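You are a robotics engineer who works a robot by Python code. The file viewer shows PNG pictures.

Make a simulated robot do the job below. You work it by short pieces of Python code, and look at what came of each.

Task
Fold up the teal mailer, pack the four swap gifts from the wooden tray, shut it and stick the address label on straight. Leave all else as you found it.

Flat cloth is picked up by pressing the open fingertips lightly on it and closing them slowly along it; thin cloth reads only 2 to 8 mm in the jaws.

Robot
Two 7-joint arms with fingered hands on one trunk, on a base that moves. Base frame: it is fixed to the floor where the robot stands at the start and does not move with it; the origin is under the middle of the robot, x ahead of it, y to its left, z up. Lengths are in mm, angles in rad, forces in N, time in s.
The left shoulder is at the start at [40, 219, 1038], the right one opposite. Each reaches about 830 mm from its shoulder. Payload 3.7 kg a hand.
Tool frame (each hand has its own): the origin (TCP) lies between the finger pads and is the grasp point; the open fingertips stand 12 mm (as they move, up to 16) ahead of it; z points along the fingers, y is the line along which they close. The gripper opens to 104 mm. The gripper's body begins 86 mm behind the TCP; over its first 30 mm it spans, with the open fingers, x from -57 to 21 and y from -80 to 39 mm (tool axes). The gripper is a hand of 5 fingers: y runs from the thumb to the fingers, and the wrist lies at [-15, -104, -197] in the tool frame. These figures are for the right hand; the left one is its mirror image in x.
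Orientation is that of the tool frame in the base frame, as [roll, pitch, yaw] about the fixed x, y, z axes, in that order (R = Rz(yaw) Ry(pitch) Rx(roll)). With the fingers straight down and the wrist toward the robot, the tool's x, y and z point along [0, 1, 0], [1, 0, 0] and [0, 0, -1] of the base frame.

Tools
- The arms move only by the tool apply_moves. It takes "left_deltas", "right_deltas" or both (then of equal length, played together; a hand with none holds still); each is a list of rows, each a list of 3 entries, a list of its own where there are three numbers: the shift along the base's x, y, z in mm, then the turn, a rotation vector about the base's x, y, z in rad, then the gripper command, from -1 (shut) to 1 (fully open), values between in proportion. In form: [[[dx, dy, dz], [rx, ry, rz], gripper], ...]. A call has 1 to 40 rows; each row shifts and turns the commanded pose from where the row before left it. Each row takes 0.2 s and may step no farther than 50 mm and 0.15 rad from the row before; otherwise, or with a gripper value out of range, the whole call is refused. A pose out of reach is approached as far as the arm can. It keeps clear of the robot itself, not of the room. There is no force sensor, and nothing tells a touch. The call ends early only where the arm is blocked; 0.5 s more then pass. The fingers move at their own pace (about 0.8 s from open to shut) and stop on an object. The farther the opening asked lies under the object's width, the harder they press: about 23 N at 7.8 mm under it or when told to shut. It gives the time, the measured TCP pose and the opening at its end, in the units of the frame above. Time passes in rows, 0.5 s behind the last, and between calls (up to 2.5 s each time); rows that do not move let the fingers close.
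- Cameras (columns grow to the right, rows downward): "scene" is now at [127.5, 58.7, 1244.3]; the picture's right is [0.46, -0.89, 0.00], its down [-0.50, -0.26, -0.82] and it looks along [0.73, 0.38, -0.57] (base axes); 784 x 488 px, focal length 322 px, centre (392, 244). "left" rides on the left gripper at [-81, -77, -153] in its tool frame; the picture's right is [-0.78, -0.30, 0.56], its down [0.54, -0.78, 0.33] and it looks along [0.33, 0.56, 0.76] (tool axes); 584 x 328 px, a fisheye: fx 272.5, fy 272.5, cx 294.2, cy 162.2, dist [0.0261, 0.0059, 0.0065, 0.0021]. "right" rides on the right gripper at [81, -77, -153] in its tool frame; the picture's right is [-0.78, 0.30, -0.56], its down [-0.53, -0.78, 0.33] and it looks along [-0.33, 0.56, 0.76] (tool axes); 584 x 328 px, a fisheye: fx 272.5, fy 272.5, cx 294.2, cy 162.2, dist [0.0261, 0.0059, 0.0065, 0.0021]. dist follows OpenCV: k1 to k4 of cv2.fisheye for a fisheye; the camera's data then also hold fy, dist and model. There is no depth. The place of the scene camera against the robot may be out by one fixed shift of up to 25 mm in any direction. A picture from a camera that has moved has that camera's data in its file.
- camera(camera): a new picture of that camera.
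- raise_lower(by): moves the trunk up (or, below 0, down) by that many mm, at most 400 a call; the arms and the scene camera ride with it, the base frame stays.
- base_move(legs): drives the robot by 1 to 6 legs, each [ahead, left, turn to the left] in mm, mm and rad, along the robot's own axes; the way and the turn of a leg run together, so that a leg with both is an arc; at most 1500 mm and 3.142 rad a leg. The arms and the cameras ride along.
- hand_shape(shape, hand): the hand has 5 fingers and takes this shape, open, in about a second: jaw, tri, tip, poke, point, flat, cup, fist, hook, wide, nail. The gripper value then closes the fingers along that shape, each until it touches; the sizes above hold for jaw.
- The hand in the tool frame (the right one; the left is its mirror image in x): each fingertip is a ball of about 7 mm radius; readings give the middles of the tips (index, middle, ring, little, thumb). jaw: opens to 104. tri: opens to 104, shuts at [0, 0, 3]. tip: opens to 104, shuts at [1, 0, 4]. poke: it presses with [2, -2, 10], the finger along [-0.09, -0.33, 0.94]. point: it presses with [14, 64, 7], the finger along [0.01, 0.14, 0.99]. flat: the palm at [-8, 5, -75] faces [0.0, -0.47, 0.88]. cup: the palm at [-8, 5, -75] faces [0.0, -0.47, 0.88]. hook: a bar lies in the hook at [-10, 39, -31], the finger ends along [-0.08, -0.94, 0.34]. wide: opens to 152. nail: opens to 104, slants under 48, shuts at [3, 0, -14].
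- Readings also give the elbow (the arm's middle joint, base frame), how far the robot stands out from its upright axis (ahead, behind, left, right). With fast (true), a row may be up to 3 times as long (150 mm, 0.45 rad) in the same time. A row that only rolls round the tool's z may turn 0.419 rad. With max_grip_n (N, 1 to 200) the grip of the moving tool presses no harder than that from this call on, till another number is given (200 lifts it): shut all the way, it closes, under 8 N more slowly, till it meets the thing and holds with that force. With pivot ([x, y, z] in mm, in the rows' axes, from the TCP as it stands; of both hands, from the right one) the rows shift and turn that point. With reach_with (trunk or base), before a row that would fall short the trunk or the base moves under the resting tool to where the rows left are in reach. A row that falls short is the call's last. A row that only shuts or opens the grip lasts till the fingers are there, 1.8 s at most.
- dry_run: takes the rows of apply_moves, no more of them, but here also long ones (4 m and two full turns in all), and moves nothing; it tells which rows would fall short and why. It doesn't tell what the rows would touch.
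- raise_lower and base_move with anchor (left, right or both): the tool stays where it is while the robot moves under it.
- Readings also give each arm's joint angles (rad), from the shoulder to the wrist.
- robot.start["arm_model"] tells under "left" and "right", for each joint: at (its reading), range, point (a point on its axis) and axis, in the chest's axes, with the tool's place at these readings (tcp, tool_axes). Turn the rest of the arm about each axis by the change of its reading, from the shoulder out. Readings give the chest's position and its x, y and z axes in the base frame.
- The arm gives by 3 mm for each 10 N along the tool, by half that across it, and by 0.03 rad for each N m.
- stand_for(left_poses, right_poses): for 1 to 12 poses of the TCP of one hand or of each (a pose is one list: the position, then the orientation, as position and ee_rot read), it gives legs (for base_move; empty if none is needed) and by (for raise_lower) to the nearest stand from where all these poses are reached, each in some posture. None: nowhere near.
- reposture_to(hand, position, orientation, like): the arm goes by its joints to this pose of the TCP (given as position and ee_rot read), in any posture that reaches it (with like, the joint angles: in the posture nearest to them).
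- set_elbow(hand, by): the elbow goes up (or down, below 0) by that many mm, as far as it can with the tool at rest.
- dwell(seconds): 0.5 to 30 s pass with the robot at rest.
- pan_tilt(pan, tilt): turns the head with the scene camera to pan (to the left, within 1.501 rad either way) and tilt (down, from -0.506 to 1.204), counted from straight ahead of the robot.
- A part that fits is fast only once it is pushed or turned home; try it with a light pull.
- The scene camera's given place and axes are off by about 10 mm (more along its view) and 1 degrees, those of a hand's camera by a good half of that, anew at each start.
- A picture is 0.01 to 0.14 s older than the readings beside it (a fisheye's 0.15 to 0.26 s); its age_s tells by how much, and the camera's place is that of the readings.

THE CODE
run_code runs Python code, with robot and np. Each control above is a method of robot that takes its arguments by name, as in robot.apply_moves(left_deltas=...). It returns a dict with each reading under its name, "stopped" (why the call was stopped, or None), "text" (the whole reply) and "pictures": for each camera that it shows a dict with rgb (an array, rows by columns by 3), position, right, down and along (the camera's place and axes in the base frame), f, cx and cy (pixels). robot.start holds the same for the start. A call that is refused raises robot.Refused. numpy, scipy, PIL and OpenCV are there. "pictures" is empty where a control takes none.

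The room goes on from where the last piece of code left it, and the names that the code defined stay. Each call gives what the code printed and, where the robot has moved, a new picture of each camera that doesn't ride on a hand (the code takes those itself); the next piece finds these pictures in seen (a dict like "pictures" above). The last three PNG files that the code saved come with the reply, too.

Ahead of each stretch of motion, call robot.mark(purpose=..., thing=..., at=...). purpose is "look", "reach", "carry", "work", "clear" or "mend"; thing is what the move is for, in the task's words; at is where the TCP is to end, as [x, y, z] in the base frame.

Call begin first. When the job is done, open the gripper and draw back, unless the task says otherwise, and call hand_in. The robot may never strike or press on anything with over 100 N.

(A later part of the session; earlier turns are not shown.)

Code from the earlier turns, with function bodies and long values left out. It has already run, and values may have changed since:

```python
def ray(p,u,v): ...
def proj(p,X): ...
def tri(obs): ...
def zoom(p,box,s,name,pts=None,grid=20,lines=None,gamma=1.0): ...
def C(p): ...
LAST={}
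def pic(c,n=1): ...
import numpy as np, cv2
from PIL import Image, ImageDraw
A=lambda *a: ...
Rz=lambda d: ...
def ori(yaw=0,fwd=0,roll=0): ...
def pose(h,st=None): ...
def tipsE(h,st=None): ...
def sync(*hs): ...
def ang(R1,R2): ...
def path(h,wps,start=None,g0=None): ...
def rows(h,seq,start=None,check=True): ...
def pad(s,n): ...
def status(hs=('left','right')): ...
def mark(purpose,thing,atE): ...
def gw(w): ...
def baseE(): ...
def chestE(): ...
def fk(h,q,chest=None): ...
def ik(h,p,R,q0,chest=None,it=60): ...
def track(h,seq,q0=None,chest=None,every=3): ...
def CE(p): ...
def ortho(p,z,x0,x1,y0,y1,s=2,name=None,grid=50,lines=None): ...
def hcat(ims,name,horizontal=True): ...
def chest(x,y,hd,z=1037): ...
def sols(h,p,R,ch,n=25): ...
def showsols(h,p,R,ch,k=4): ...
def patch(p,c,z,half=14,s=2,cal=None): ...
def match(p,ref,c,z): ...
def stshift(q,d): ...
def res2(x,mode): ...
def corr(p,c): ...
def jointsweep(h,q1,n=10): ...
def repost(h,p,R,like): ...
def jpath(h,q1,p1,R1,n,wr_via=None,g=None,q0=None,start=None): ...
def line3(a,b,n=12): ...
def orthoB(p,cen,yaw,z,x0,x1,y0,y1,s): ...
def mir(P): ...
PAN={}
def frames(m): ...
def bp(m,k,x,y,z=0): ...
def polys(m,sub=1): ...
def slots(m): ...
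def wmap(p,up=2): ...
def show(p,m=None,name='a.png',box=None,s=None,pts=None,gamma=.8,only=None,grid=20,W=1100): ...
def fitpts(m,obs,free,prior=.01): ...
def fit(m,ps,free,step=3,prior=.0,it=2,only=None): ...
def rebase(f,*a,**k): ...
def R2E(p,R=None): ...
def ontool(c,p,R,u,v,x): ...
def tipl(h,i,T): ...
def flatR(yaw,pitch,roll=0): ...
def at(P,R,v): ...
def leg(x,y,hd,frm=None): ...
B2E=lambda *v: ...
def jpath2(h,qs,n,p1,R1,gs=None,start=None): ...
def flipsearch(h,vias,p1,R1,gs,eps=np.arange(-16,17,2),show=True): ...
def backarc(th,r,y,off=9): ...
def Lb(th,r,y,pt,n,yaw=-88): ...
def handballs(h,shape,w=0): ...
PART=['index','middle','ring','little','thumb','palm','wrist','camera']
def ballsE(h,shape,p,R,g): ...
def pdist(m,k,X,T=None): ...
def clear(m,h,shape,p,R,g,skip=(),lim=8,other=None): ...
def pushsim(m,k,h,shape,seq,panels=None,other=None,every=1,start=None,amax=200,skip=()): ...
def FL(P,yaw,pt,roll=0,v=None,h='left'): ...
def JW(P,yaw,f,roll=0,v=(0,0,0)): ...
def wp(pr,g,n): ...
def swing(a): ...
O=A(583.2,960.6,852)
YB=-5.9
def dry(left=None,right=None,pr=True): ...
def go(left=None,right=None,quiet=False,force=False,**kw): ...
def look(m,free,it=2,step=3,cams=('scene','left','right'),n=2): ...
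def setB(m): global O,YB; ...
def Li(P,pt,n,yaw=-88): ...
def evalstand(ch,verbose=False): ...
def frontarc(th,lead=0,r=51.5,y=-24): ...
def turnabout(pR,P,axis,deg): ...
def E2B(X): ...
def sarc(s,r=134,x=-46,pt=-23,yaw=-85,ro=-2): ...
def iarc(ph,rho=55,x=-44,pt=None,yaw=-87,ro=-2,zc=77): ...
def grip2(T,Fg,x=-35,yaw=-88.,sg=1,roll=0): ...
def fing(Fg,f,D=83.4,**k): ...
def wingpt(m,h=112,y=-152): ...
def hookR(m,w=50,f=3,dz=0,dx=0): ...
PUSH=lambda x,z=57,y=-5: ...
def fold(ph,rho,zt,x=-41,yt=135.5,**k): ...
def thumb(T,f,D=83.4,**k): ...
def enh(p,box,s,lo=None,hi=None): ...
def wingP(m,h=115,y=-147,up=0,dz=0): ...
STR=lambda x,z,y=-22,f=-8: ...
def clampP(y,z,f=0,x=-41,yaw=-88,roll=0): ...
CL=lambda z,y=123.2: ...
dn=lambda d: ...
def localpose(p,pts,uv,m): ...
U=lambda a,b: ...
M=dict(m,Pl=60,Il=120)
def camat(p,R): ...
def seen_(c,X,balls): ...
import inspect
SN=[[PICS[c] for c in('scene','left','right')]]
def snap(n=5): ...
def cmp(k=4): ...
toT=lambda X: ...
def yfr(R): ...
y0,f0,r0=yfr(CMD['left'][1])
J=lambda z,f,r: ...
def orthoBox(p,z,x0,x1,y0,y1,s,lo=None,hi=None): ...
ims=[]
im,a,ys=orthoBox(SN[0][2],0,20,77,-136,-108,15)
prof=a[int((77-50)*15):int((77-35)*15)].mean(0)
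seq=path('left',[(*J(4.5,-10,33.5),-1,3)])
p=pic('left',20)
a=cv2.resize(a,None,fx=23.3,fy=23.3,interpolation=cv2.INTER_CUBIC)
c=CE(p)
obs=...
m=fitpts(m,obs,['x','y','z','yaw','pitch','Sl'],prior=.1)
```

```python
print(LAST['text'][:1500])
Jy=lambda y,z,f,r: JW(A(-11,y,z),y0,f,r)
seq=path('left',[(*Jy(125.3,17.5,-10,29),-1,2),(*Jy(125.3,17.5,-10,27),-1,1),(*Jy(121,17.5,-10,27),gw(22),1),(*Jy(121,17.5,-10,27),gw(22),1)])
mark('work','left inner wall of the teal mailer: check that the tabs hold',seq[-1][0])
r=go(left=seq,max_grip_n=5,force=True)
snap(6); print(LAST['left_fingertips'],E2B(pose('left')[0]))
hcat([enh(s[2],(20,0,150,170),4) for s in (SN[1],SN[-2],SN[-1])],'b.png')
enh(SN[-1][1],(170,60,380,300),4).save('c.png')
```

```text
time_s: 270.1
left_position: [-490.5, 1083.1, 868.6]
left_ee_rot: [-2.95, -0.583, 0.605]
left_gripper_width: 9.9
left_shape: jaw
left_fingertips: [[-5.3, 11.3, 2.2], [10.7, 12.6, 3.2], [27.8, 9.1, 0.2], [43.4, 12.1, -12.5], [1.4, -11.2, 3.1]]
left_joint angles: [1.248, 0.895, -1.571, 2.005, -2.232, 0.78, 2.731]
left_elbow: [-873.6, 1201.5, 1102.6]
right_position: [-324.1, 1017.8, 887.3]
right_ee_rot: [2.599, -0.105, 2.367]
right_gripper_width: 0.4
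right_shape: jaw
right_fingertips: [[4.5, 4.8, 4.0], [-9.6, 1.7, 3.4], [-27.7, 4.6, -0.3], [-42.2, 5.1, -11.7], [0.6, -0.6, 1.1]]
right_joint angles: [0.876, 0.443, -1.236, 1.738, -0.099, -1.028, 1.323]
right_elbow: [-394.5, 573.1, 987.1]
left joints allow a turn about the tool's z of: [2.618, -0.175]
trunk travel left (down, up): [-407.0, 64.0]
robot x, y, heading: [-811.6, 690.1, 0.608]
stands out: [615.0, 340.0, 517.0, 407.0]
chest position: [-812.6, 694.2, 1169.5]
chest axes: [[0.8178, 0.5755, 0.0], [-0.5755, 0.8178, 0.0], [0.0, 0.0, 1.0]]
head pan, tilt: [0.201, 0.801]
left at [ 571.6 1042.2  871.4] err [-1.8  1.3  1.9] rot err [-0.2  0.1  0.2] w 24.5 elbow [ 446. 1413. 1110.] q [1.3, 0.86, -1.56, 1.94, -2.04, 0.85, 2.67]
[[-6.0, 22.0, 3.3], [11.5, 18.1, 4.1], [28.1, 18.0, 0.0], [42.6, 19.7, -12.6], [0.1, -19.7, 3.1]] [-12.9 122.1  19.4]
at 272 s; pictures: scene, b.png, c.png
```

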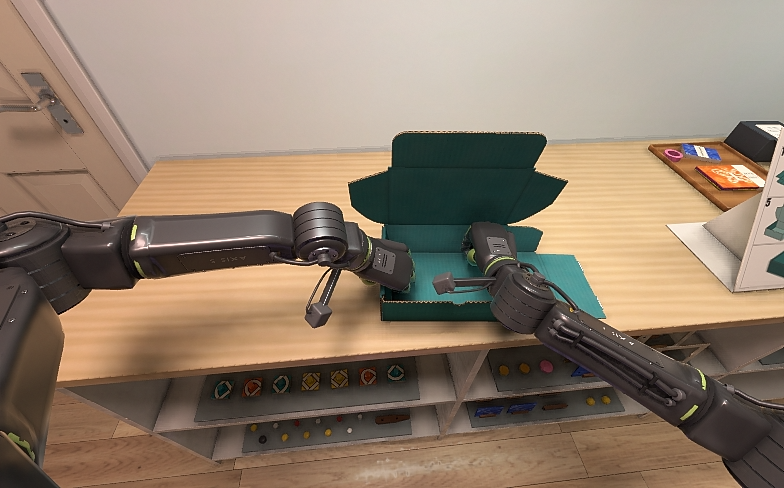

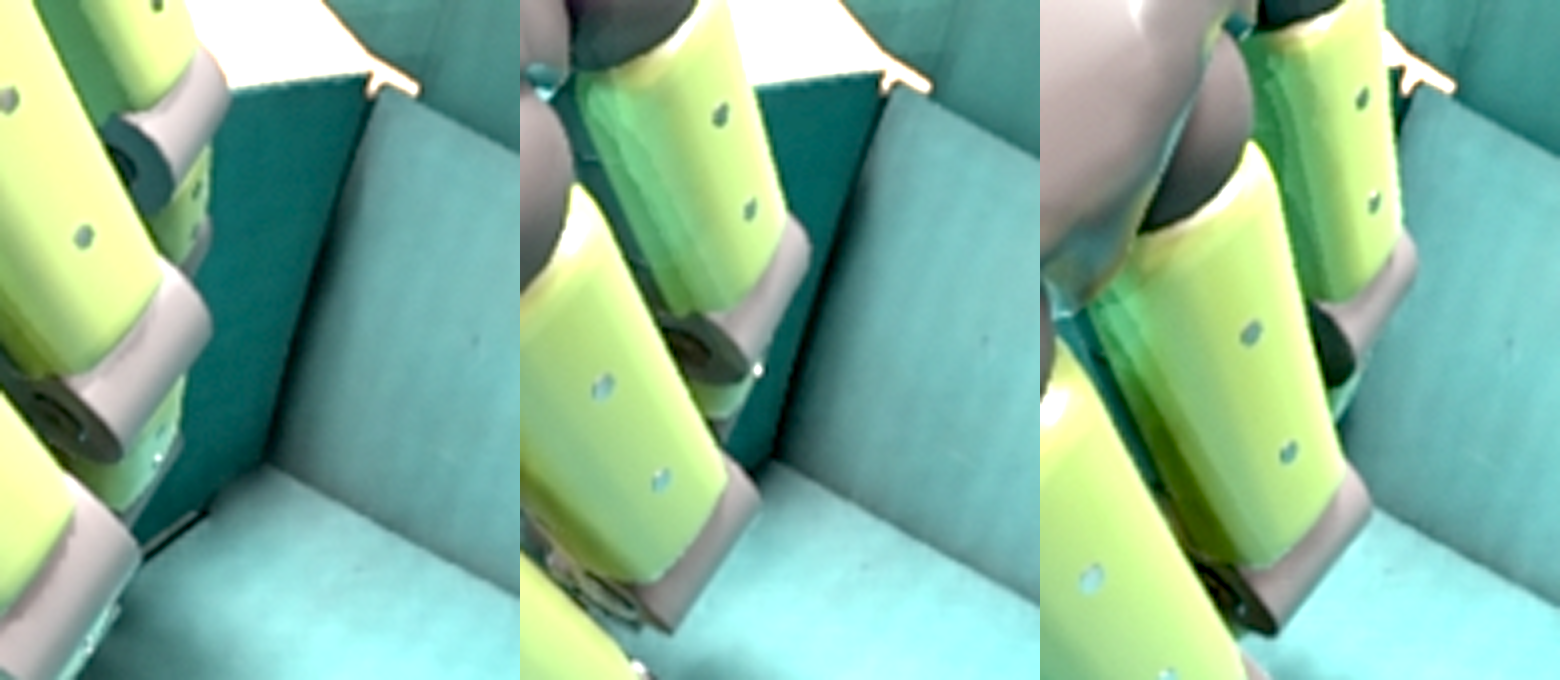

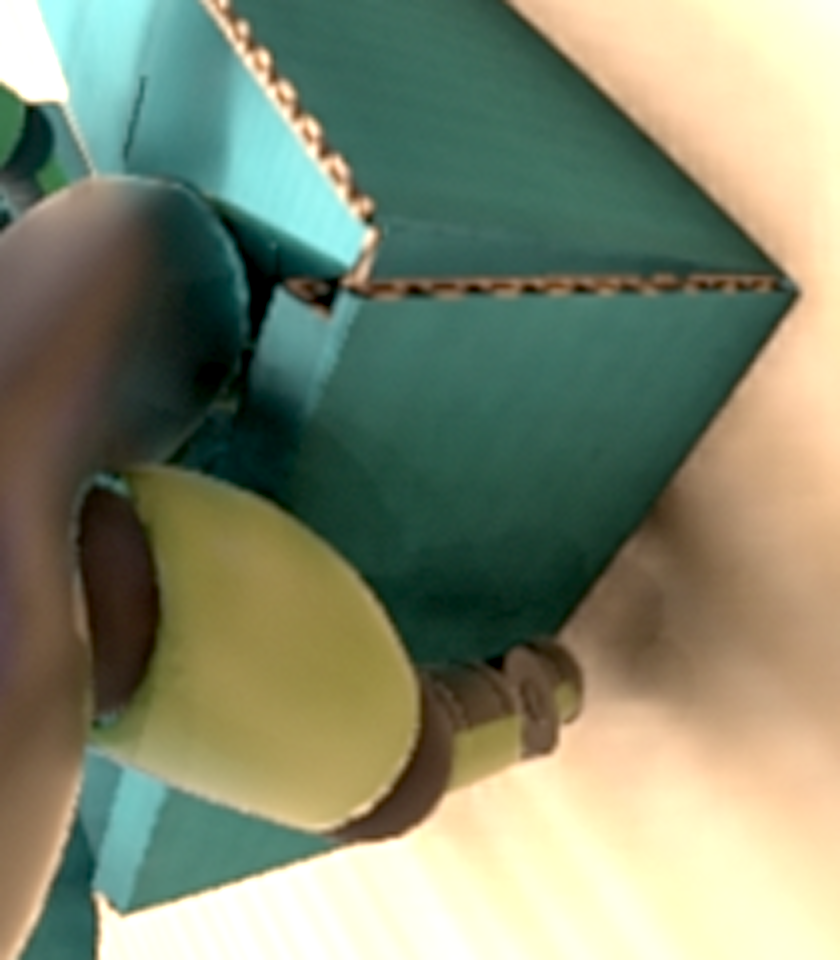

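```python
p=SN[-1][1]; c=CE(p); pL,RL=pose('left')
obs=[(p,'Sl',-81.5,201.5,256,132),(p,'Sl',-81.5,126.3,366.5,131),(p,'Sl',81.5,201.5,200.5,287.5)]
m2=fitpts(m,obs,['x','y','z','yaw','pitch','Sl'],prior=.1)
T=frames(m2)['Sl']
print('tips over side wall (outer is negative)',((tipsE('left')-T[1])@T[0]).round(1))
pm=SN[-2][1]
for k,(mm,pp) in enumerate(((m,pm),(m2,p))): show(pp,mm,'t%d.png'%k,box=(180,50,390,310),only=['base','Sl','Pl','F'],grid=0 or 50,W=900)
hcat([Image.open('t0.png'),Image.open('t1.png')],'a.png')
hcat([enh(s[0],(360,215,440,325),6) for s in (SN[1],SN[-2],SN[-1])],'b.png')
```

```text
{'x': 576.3, 'y': 916.4, 'z': 847.8, 'yaw': -4.7, 'pitch': -0.2, 'Sl': 89.9} res [ 0. -0. -0.  0.  0.  0.]
tips over side wall (outer is negative) [[-21.5 140.6  21.4]
 [ -5.3 148.3  20.9]
 [  7.3 159.3  24.4]
 [ 14.  176.5  30. ]
 [-10.9 150.6 -18.1]]
t0.png box (180, 50, 390, 310) s 2.8
t1.png box (180, 50, 390, 310) s 2.8
at 272 s; pictures: t1.png, a.png, b.png
```

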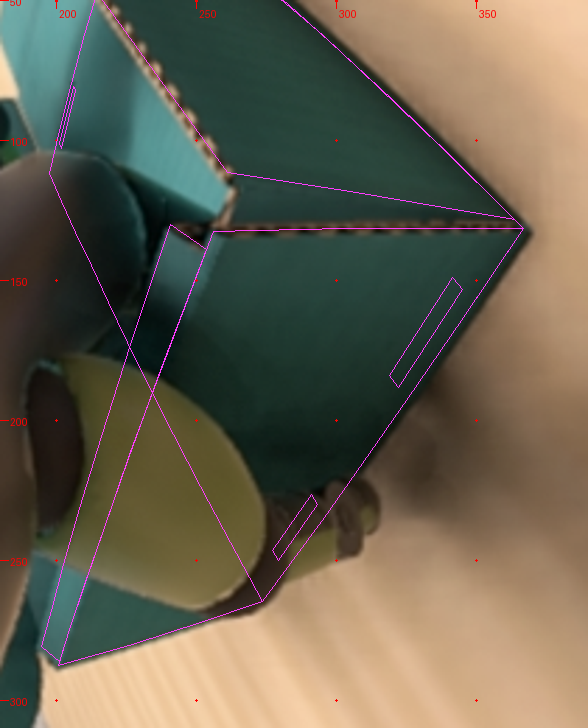

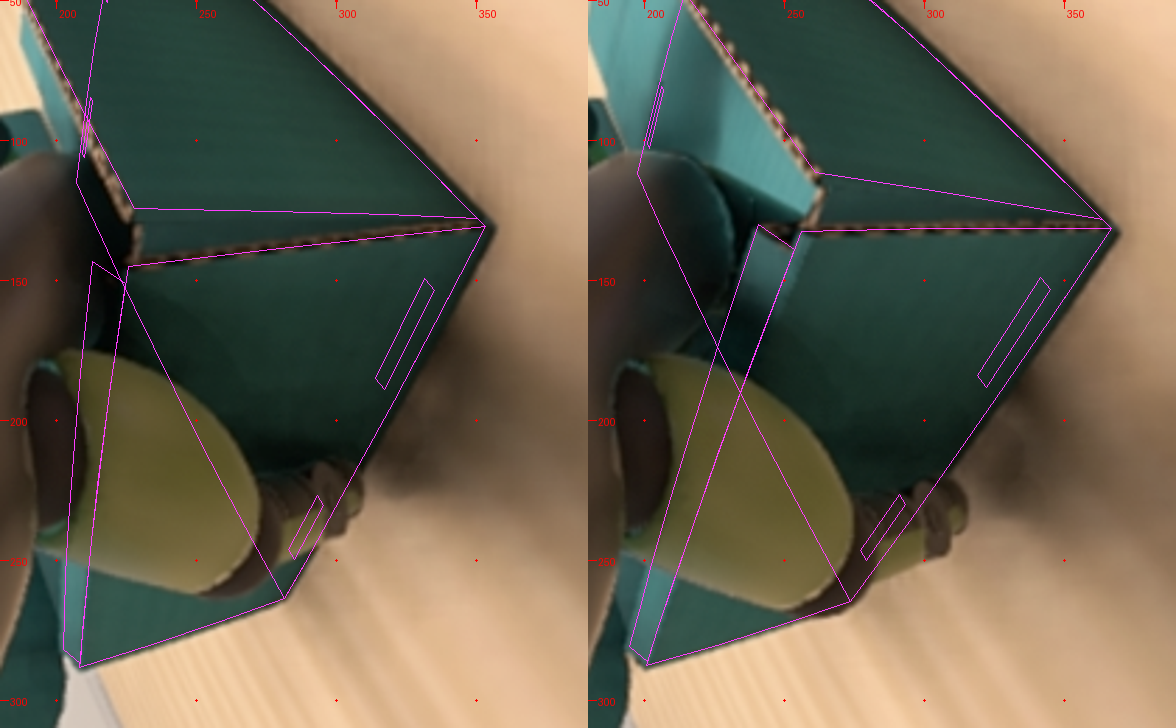

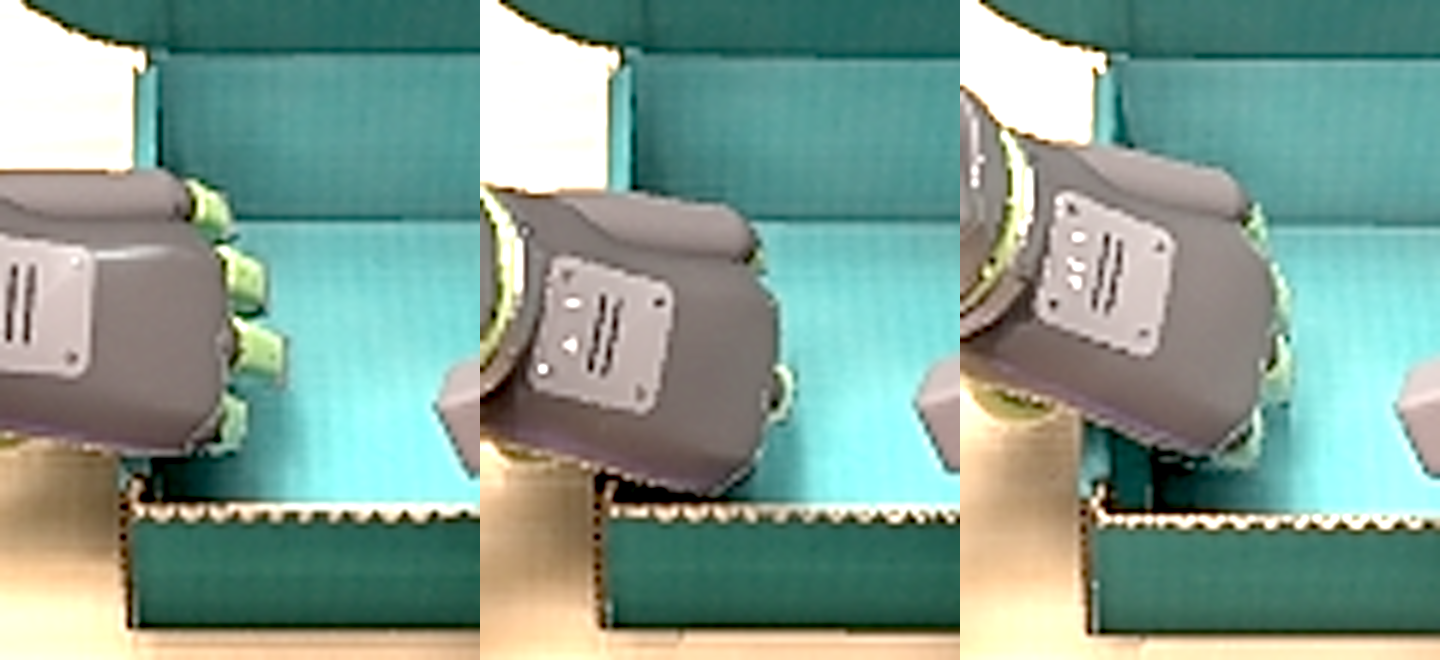

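```python
PAN['Pl']=('Sl',(0,201.5),(1,0),[(-78,201.5),(-78,207.2),(78,207.2),(78,201.5)])
PAN['Pr']=('Sr',(0,-201.5),(-1,0),mir(PAN['Pl'][3]))
PAN['Il']=('Pl',(0,207.2),(1,0),[(-78,207.2)]+PAN['Il'][3][1:-1]+[(78,207.2)])
PAN['Ir']=('Pr',(0,-207.2),(-1,0),mir(PAN['Il'][3]))
def toolof(pic_):
    "tool pose from the left camera's pose in a picture"
    c=CE(pic_); c1=CE(SN[-1][1]); p1,R1=pose('left')
    A1=np.c_[c1['right'],c1['down'],c1['along']]; A0=np.c_[c['right'],c['down'],c['along']]
    R=A0@A1.T@R1; return c['position']+A0@A1.T@(p1-c1['position']),R
for nm,mm,pp,Pa in(('45N',m,SN[3][1],77),('now',m2,SN[4][1],58)):
    t,R=toolof(pp); mm=dict(mm,Pl=Pa)
    print(nm,E2B(t).round(1),yfr(R))
    for x in(-78,-70,-60,-50,-40,-30): print('  ',x,'P',((bp(mm,'Sl',x,201.5,-1)-t)@R).round(1),'I',((bp(mm,'Pl',x,207.2,-1)-t)@R).round(1))
M=fit(dict(M,Pl=58,Il=107),[SN[-1][0]],['x','y','yaw','F','B','Lid'],step=2)
show(SN[-1][0],M,'a.png'); show(SN[-1][2],M,'b.png',box=(0,0,584,328))
```

```text
45N [-14.1 123.6  17.6] [-97.4  -9.   33.8]
   -78 P [-19.5  -2.  -78.5] I [-17.1   3.9 -80.8]
   -70 P [-13.  -3. -74.] I [-10.5   2.8 -76.3]
   -60 P [ -4.8  -4.3 -68.4] I [ -2.4   1.5 -70.6]
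   -50 P [  3.3  -5.6 -62.8] I [  5.8   0.2 -65. ]
   -40 P [ 11.5  -6.9 -57.1] I [ 13.9  -1.1 -59.4]
   -30 P [ 19.6  -8.2 -51.5] I [ 22.1  -2.4 -53.7]
now [-12.9 122.1  19.4] [-97.2  -9.8  26.9]
   -78 P [-32.9  -3.  -74.5] I [-30.1   1.5 -78.4]
   -70 P [-25.9  -4.1 -70.8] I [-23.1   0.5 -74.7]
   -60 P [-17.1  -5.4 -66.1] I [-14.4  -0.8 -70. ]
   -50 P [ -8.4  -6.6 -61.5] I [ -5.6  -2.1 -65.4]
   -40 P [  0.4  -7.9 -56.8] I [  3.1  -3.4 -60.7]
   -30 P [  9.2  -9.2 -52.2] I [ 11.9  -4.7 -56.1]
{'x': 572.3, 'y': 921.1, 'yaw': -5.4, 'F': 83.8, 'B': 83.7, 'Lid': 20.6}
a.png box (326, 113, 625, 339) s 3.7
b.png box (0, 0, 584, 328) s 1.9
at 272 s; pictures: a.png, b.png
```

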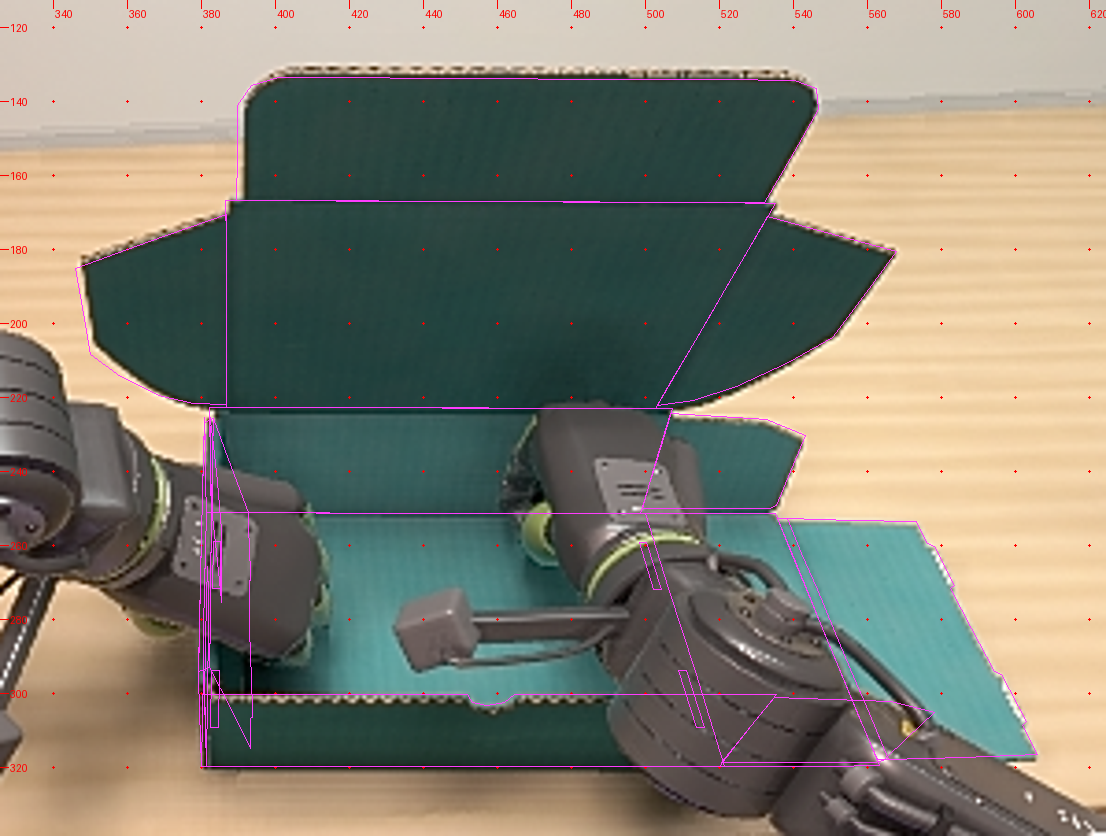

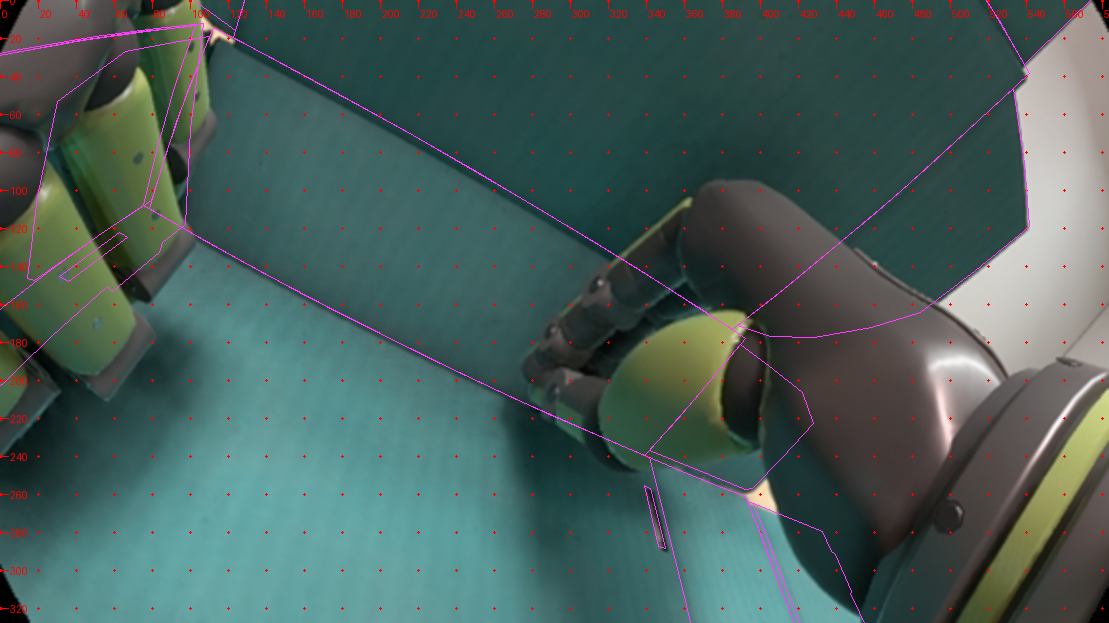

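```python
setB(M); M.update(Pl=58,Il=122,Sl=90,Wl=5)
def gap(a,b):
    X,r,pa=ballsE(*a); Y,r2,p2=ballsE(*b); D=np.linalg.norm(X[:,None]-Y,axis=-1)-r[:,None]-r2; i,j=np.unravel_index(D.argmin(),D.shape); return round(D[i,j]),PART[pa[i]],PART[p2[j]]
print(E2B(pose('left')[0]), yfr(pose('left')[1]))
IDX=A(4.5,4.8,4)
for xl,rl,fl in((-11,0,0),(-11,-5,0),(-11,-5,8),(0,0,5)):
    Lp=JW((xl,124,22),-91,fl,rl)
    print('L',xl,rl,fl,clear(M,'left','jaw',*Lp,gw(10),skip=('Sl','Il','eFl','eBl'),lim=12), ik('left',*Lp,LAST['left_joint angles'])[0].round(2))
    for yw,f,ro in((0,15,8),(0,22,8),(15,18,8),(15,18,-8),(-10,18,8),(-10,18,-8)):
        Rp=JW((-70,119,85),yw,f,ro,IDX)
        tz=[E2B(Rp[0]+Rp[1]@A(t)).round(0).tolist() for t in LAST['right_fingertips']]
        print('   R',yw,f,ro,gap(('left','jaw',*Lp,gw(10)),('right','jaw',*Rp,-1)),tz if (xl,rl)==(-11,0) else '')
```

```text
[-12.1 120.5  19.4] [-96.8  -9.8  26.9]
L -11 0 0 ['base-index 11'] [ 1.3  0.8 -1.5  1.6 -1.3  0.9  2.4]
   R 0 15 8 (15, 'palm', 'index') [[-70.0, 119.0, 85.0], [-73.0, 105.0, 83.0], [-70.0, 87.0, 85.0], [-72.0, 71.0, 94.0], [-76.0, 115.0, 86.0]]
   R 0 22 8 (20, 'palm', 'middle') [[-70.0, 119.0, 85.0], [-72.0, 105.0, 83.0], [-70.0, 87.0, 85.0], [-73.0, 71.0, 94.0], [-76.0, 115.0, 85.0]]
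   R 15 18 8 (13, 'palm', 'middle') [[-70.0, 119.0, 85.0], [-69.0, 105.0, 83.0], [-62.0, 88.0, 85.0], [-60.0, 72.0, 94.0], [-75.0, 113.0, 86.0]]
   R 15 18 -8 (16, 'palm', 'middle') [[-70.0, 119.0, 85.0], [-70.0, 105.0, 86.0], [-65.0, 88.0, 93.0], [-65.0, 75.0, 106.0], [-75.0, 114.0, 87.0]]
   R -10 18 8 (19, 'palm', 'index') [[-70.0, 119.0, 85.0], [-75.0, 106.0, 83.0], [-76.0, 87.0, 85.0], [-81.0, 72.0, 94.0], [-77.0, 116.0, 86.0]]
   R -10 18 -8 (16, 'palm', 'index') [[-70.0, 119.0, 85.0], [-76.0, 106.0, 86.0], [-78.0, 89.0, 93.0], [-84.0, 77.0, 106.0], [-77.0, 117.0, 87.0]]
L -11 -5 0 ['base-middle 10', 'Wl-wrist 6', 'Pl-palm 11'] [ 1.3  0.8 -1.5  1.5 -1.2  1.   2.4]
   R 0 15 8 (22, 'palm', 'middle') 
   R 0 22 8 (27, 'palm', 'middle') 
   R 15 18 8 (19, 'palm', 'middle') 
   R 15 18 -8 (24, 'palm', 'middle') 
   R -10 18 8 (27, 'palm', 'index') 
   R -10 18 -8 (24, 'palm', 'index') 
L -11 -5 8 ['base-middle 12', 'Pl-palm 8'] [ 1.2  0.8 -1.4  1.5 -1.1  0.9  2.2]
   R 0 15 8 (23, 'palm', 'index') 
   R 0 22 8 (28, 'palm', 'index') 
   R 15 18 8 (21, 'palm', 'middle') 
   R 15 18 -8 (24, 'palm', 'middle') 
   R -10 18 8 (26, 'palm', 'index') 
   R -10 18 -8 (25, 'palm', 'index') 
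L 0 0 5 ['Pl-little 11'] [ 1.3  0.8 -1.5  1.6 -1.2  0.9  2.3]
   R 0 15 8 (27, 'palm', 'index') 
   R 0 22 8 (32, 'palm', 'middle') 
   R 15 18 8 (23, 'palm', 'middle') 
   R 15 18 -8 (27, 'palm', 'middle') 
   R -10 18 8 (30, 'palm', 'index') 
   R -10 18 -8 (28, 'palm', 'index')
at 272 s; pictures: none, as the robot has not moved
```

```python
Lp=JW((-11,123.6,22),-91,3,-2)
sl=path('left',[(*JW((-11.5,122,21),-95,-7,20),gw(12),1),(*JW((-11,123.6,22),-92,0,6),-1,2),(*Lp,-1,2)])
RH=lambda x,y,z,yw=0,f=18,ro=-4: JW((x,y,z),yw,f,ro,IDX)
sr=path('right',[(*RH(20,-35,75,-5,28,4),-1,2),(*RH(-45,10,108,-2,22,0),-1,3),(*RH(-74,80,108),-1,3),(*RH(-70,119,97),-1,2)])
for a,b in zip(pad(sl,len(sr)),sr): print(E2B(b[0]).round(0),gap(('left','jaw',a[0],a[1],gw(10)),('right','jaw',*b)),clear(M,'right','jaw',*b,lim=12))
track('right',sr); track('left',sl)
print(dry(left=sl,right=sr))
```

```text
[ 34. -44.  58.] (65, 'palm', 'camera') []
[ 14. -39.  76.] (88, 'palm', 'camera') []
[ -9. -29.  91.] (100, 'middle', 'index') []
[-33. -13. 104.] (89, 'index', 'index') []
[-51.   6. 110.] (78, 'index', 'index') []
[-64.  28. 110.] (64, 'index', 'index') []
[-74.  52. 111.] (50, 'palm', 'index') []
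[-80.  76. 111.] (40, 'palm', 'index') []
[-80.  96. 107.] (33, 'palm', 'index') []
[-76. 115. 100.] (24, 'palm', 'index') ['Pl-thumb 10', 'Il-thumb 10']
2 [560. 893. 943.] elb [ 233.  653. 1005.] wr [ 379.  899. 1074.] q [0.96, 0.45, -1.23, 2.02, 0.07, -1.39, 1.21] margin 0.49 j4 
5 [511. 955. 962.] elb [ 271.  698. 1009.] wr [ 344.  964. 1110.] q [1.01, 0.27, -1.27, 2.12, 0.13, -1.72, 1.19] margin 0.29 j6 
8 [ 502. 1024.  959.] elb [ 303.  766. 1012.] wr [ 342. 1038. 1115.] q [1.04, 0.03, -1.33, 1.99, 0.11, -1.86, 1.21] margin 0.15 j6 
9 [ 508. 1043.  952.] elb [ 306.  783. 1010.] wr [ 348. 1056. 1107.] q [1.03, -0.02, -1.36, 1.93, 0.09, -1.84, 1.22] margin 0.17 j6 
2 [ 573. 1045.  874.] elb [ 447. 1408. 1110.] wr [ 581. 1150. 1072.] q [1.29, 0.85, -1.5, 1.7, -1.46, 0.87, 2.43] margin 0.57 j7 
4 [ 573. 1045.  874.] elb [ 449. 1401. 1102.] wr [ 607. 1157. 1065.] q [1.26, 0.83, -1.45, 1.58, -1.27, 0.94, 2.34] margin 0.67 j7 
dry: ['every row is in reach']
True
at 272 s; pictures: scene
```

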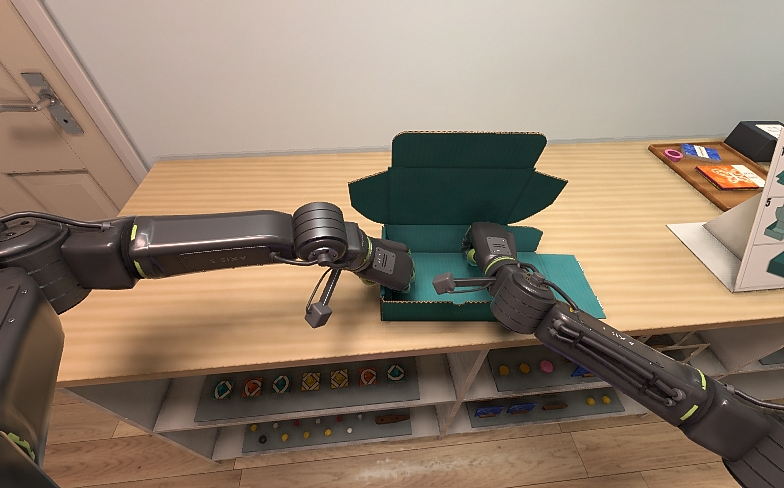

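```python
mark('reach','top of the left inner wall of the teal mailer',sr[-1][0])
go(left=sl,right=sr,max_grip_n=8)
snap(6); print(LAST['left_fingertips'],LAST['right_fingertips'])
for k,n in((1,'a.png'),(2,'b.png')): Image.fromarray((255*(SN[-1][k]['rgb']/255)**.7).astype(np.uint8)).resize((1460,820),Image.LANCZOS).save(n)
```

```text
left at [ 571.3 1046.7  874.3] err [-1.7  1.5  0.3] rot err [-0.2  0.1  0.2] w 14.4 elbow [ 447. 1403. 1098.] q [1.24, 0.83, -1.42, 1.59, -1.3, 0.95, 2.36]
right at [ 505.8 1043.   951.3] err [-1.8  0.5 -0.3] rot err [ 0.2 -0.1 -0.3] w 0.4 elbow [ 306.  782. 1014.] q [1.03, -0.01, -1.36, 1.94, 0.1, -1.84, 1.24]
[[-6.2, 12.0, 3.5], [11.1, 13.0, 3.3], [27.5, 10.6, -1.7], [42.7, 12.5, -12.8], [-1.6, -8.6, 1.7]] [[6.3, 4.4, 5.2], [-10.3, 1.2, 3.1], [-27.7, 4.6, -0.3], [-42.2, 5.1, -11.7], [-1.4, -3.8, 1.7]]
at 274 s; pictures: scene, a.png, b.png
```

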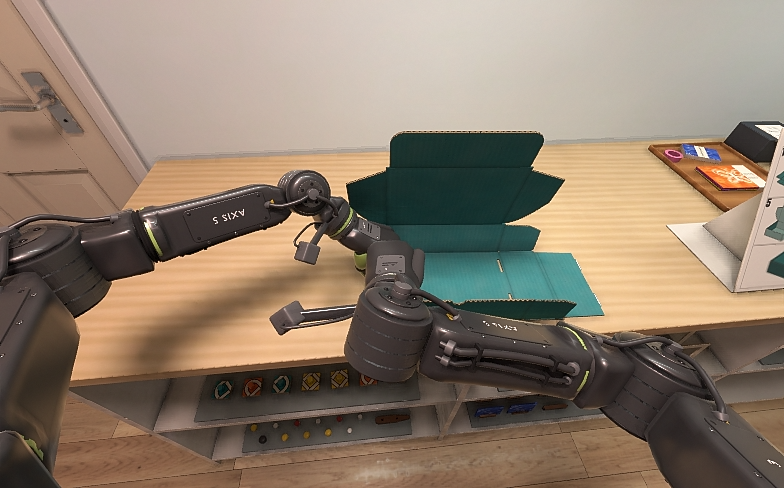

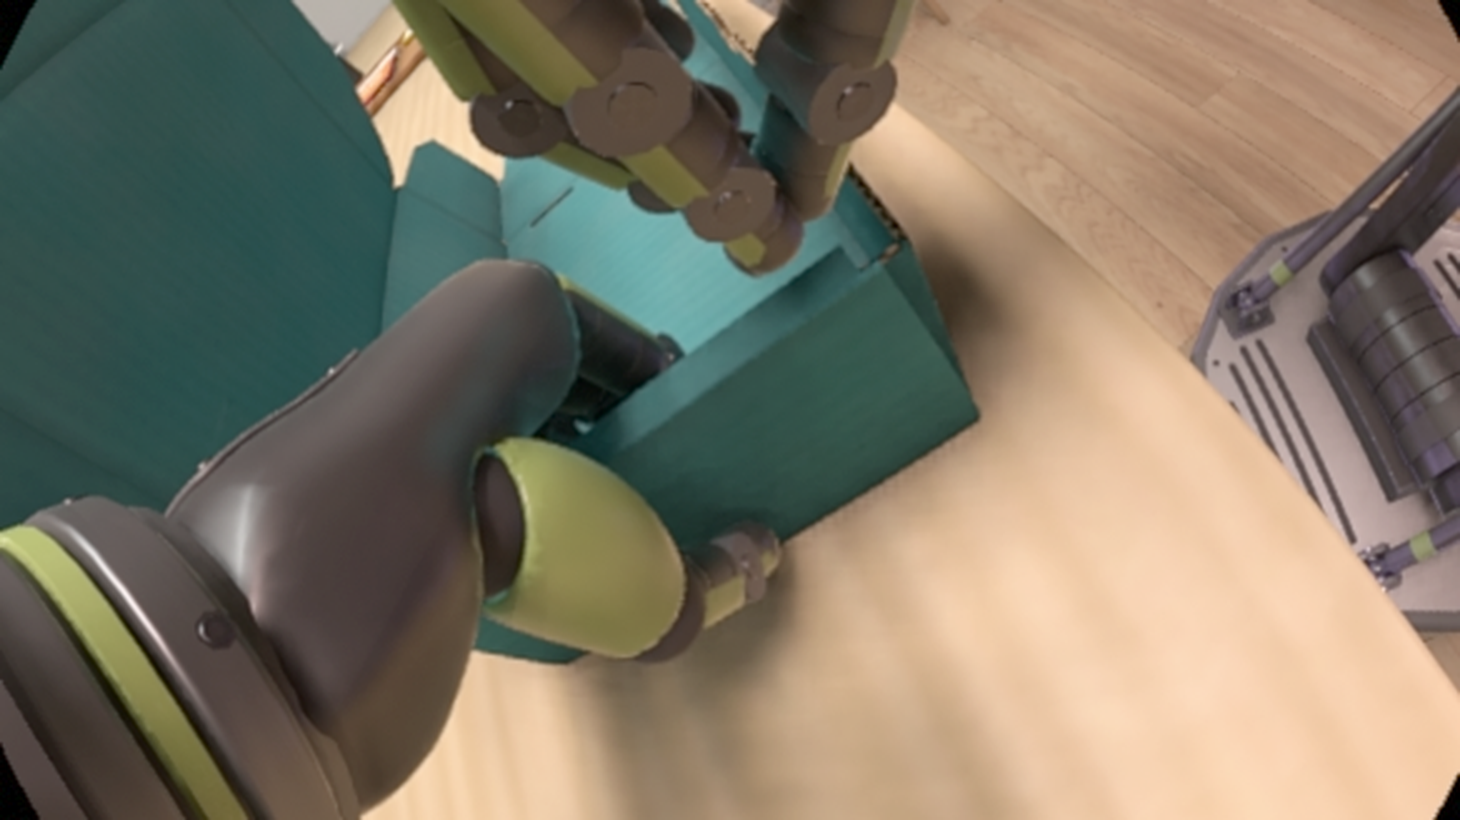

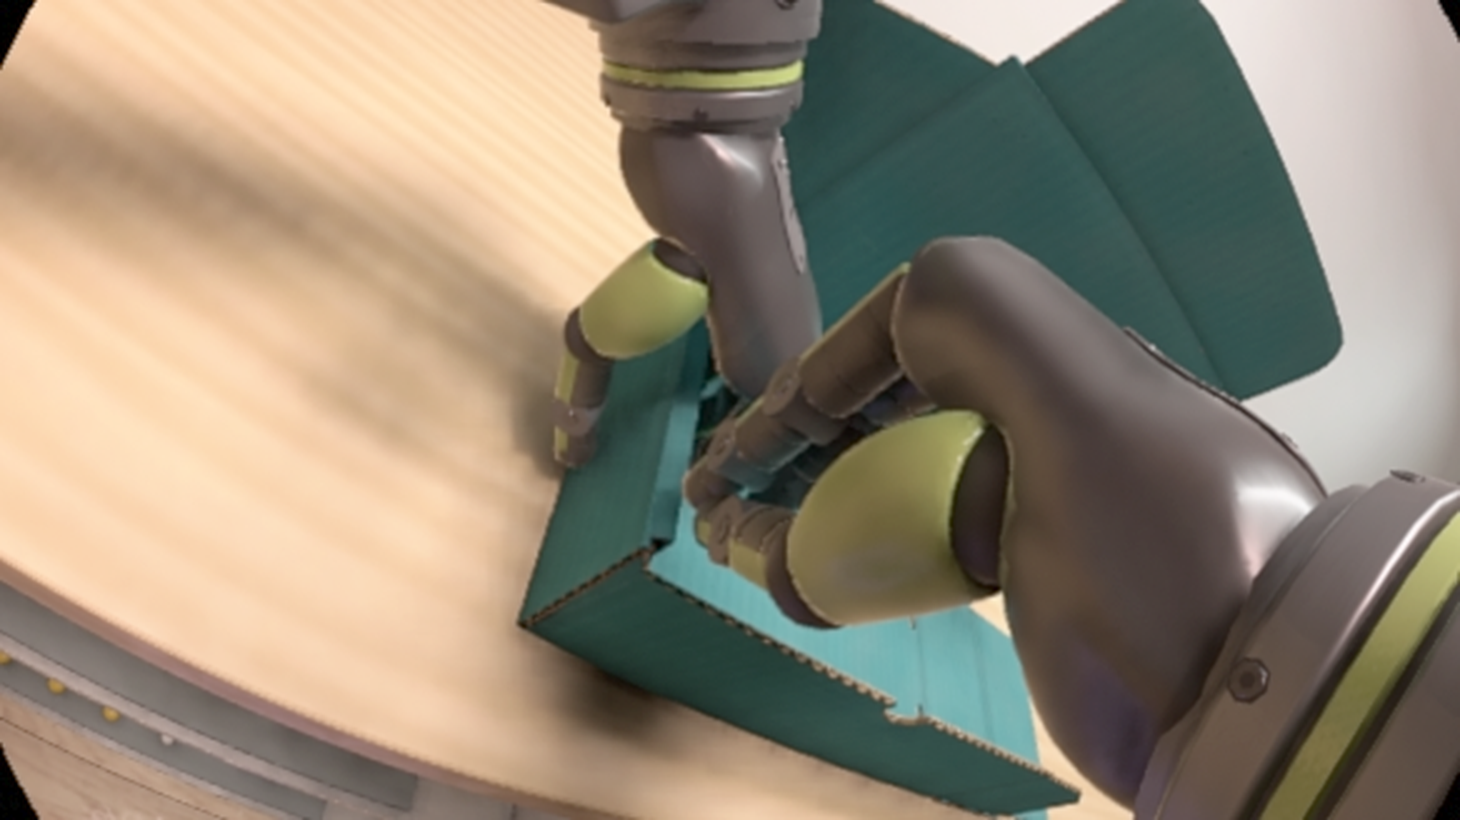

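```python
pl,pr=SN[-1][1],SN[-1][2]
zoom(pl,(270,50,400,180),6,'t0.png',gamma=.6,grid=10); zoom(pr,(195,150,325,280),6,'t1.png',gamma=.6,grid=10)
hcat([Image.open('t0.png'),Image.open('t1.png')],'a.png')
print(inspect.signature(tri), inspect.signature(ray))
print('tip kin',E2B(tipsE('right')[0]), proj(CE(pl),tipsE('right')[[0,4]]),proj(CE(pr),tipsE('right')[[0,4]]))
print('left tips',[E2B(t).round(1) for t in tipsE('left')])
```

```text
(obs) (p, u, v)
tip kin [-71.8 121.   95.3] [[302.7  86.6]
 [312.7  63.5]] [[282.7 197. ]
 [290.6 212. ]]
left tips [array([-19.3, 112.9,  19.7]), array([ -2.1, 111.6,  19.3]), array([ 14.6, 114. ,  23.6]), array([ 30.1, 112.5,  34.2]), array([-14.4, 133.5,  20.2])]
at 274 s; pictures: t0.png, t1.png, a.png
```

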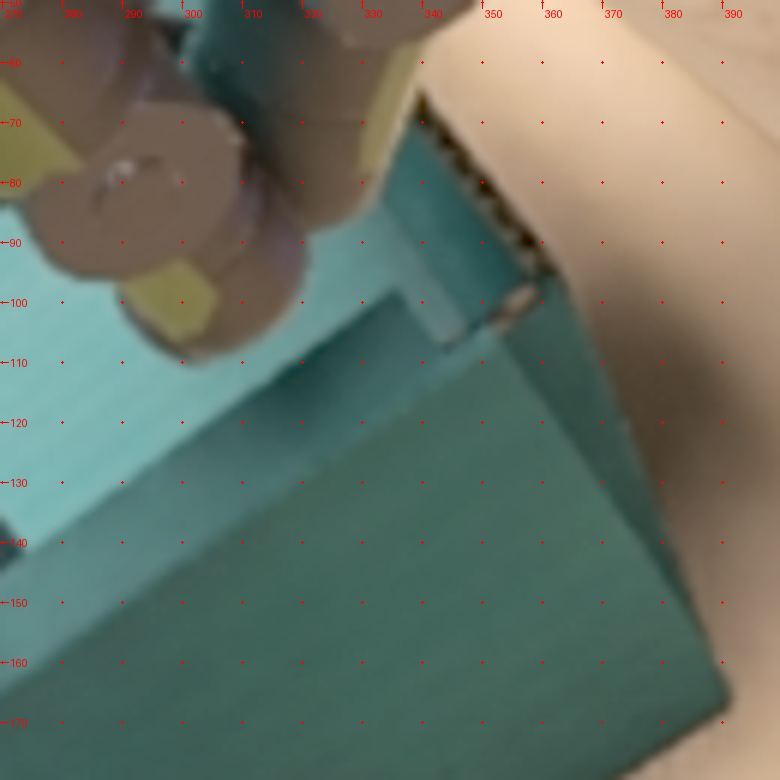

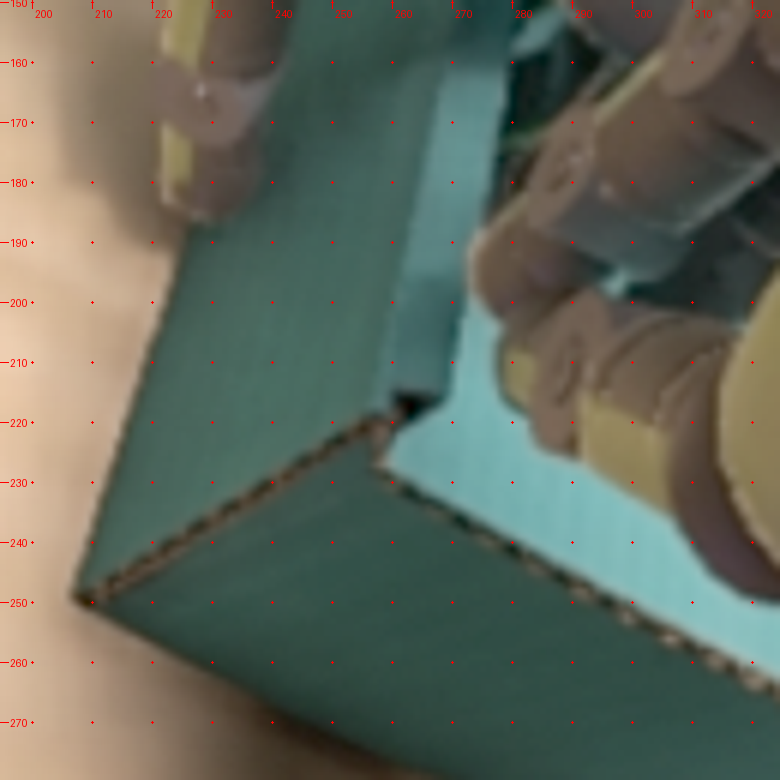

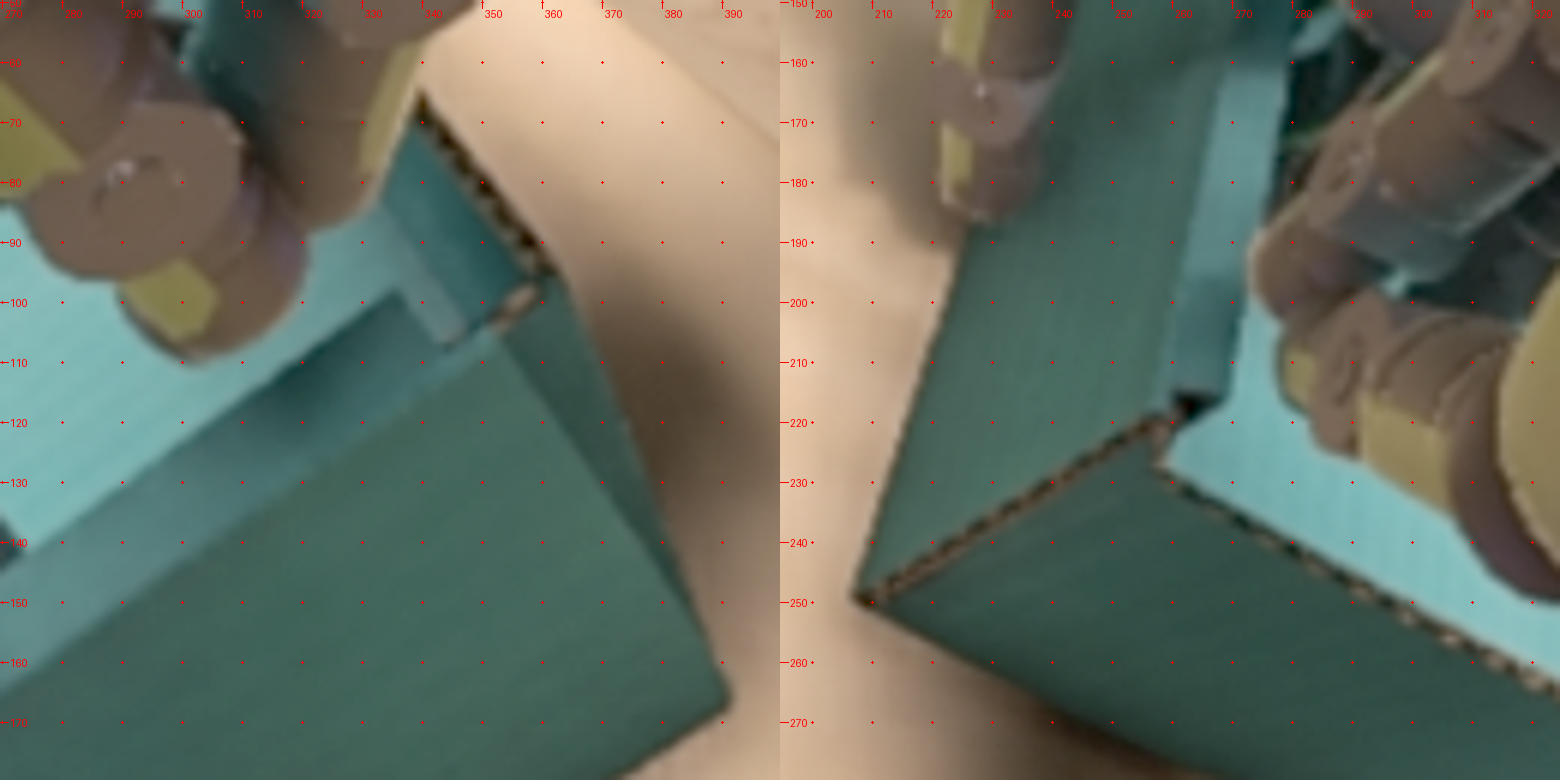

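```python
def tri2(a,b):
    r=tri([(CE(pl),*a),(CE(pr),*b)]); X=r[0] if isinstance(r,tuple) else r; return E2B(X).round(1),(r[1] if isinstance(r,tuple) else '')
print('tip',tri2((305,93.5),(283,195)))
print('I end',tri2((336,98),(269.3,215.5)))
print('S top',tri2((352,105.5),(257,218.5)))
print('S bottom',tri2((391.5,166),(206.5,249.5)))
print('F top corner',tri2((362,95),(257.5,228)))
print('L thumb',tri2((301,221),(229.5,178)))
```

```text
tip (array([-70.3, 121.9,  94.1]), [array([-2.9, -2.1]), array([-2.2,  0.6])])
I end (array([-79.6, 120.2,  79.4]), [array([-2.6, -2.1]), array([-2.2,  0.4])])
S top (array([-83.8, 126.5,  75.3]), [array([-2. , -1.6]), array([-1.7,  0.2])])
S bottom (array([-83.7, 126.7,   2. ]), [array([-0.6, -0.5]), array([-0.6, -0. ])])
F top corner (array([-90.5, 124.3,  75. ]), [array([-1.9, -1.6]), array([-1.7,  0.2])])
L thumb (array([-17.3, 137.3,  24. ]), [array([-1.5, -1.5]), array([-1.4, -0. ])])
at 274 s; pictures: none, as the robot has not moved
```

```python
seq=path('right',[(*RH(-69,117.8,88),-1,1),(*RH(-69,117.8,77),-1,3)])
mark('work','left inner wall of the teal mailer: press its top down',seq[-1][0])
go(right=seq,max_grip_n=200,force=True); status(['left'])
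snap(8); print(LAST['left_fingertips'],LAST['right_fingertips'],E2B(tipsE('right')[0]))
def two():
    pl,pr=SN[-1][1],SN[-1][2]
    zoom(pl,(285,65,385,165),8,'t0.png',gamma=.6,grid=10); zoom(pr,(220,150,320,250),8,'t1.png',gamma=.6,grid=10)
    hcat([Image.open('t0.png'),Image.open('t1.png')],'a.png')
two()
```

```text
right at [ 508.8 1044.   940.7] err [0.3 2.8 9.1] rot err [ 0.5 -1.  -0.4] w 0.4 elbow [ 301.  777. 1006.] q [1.01, 0.0, -1.38, 1.93, 0.06, -1.81, 1.25]
left at [ 571.3 1047.1  874.1] err [-1.6  2.   0.1] rot err [-0.1  0.   0.3] w 13.7 elbow [ 443. 1402. 1101.] q [1.24, 0.83, -1.42, 1.59, -1.29, 0.95, 2.36]
[[-6.2, 11.2, 2.9], [11.2, 12.2, 3.5], [27.8, 11.1, -0.7], [42.7, 12.5, -12.8], [-0.4, -9.7, 1.0]] [[7.0, 4.3, 3.7], [-10.3, 1.2, 3.1], [-27.7, 4.6, -0.3], [-42.2, 5.1, -11.7], [-1.0, -0.3, -0.2]] [-69.3 123.1  86.2]
at 275 s; pictures: scene, t0.png, t1.png, a.png
```

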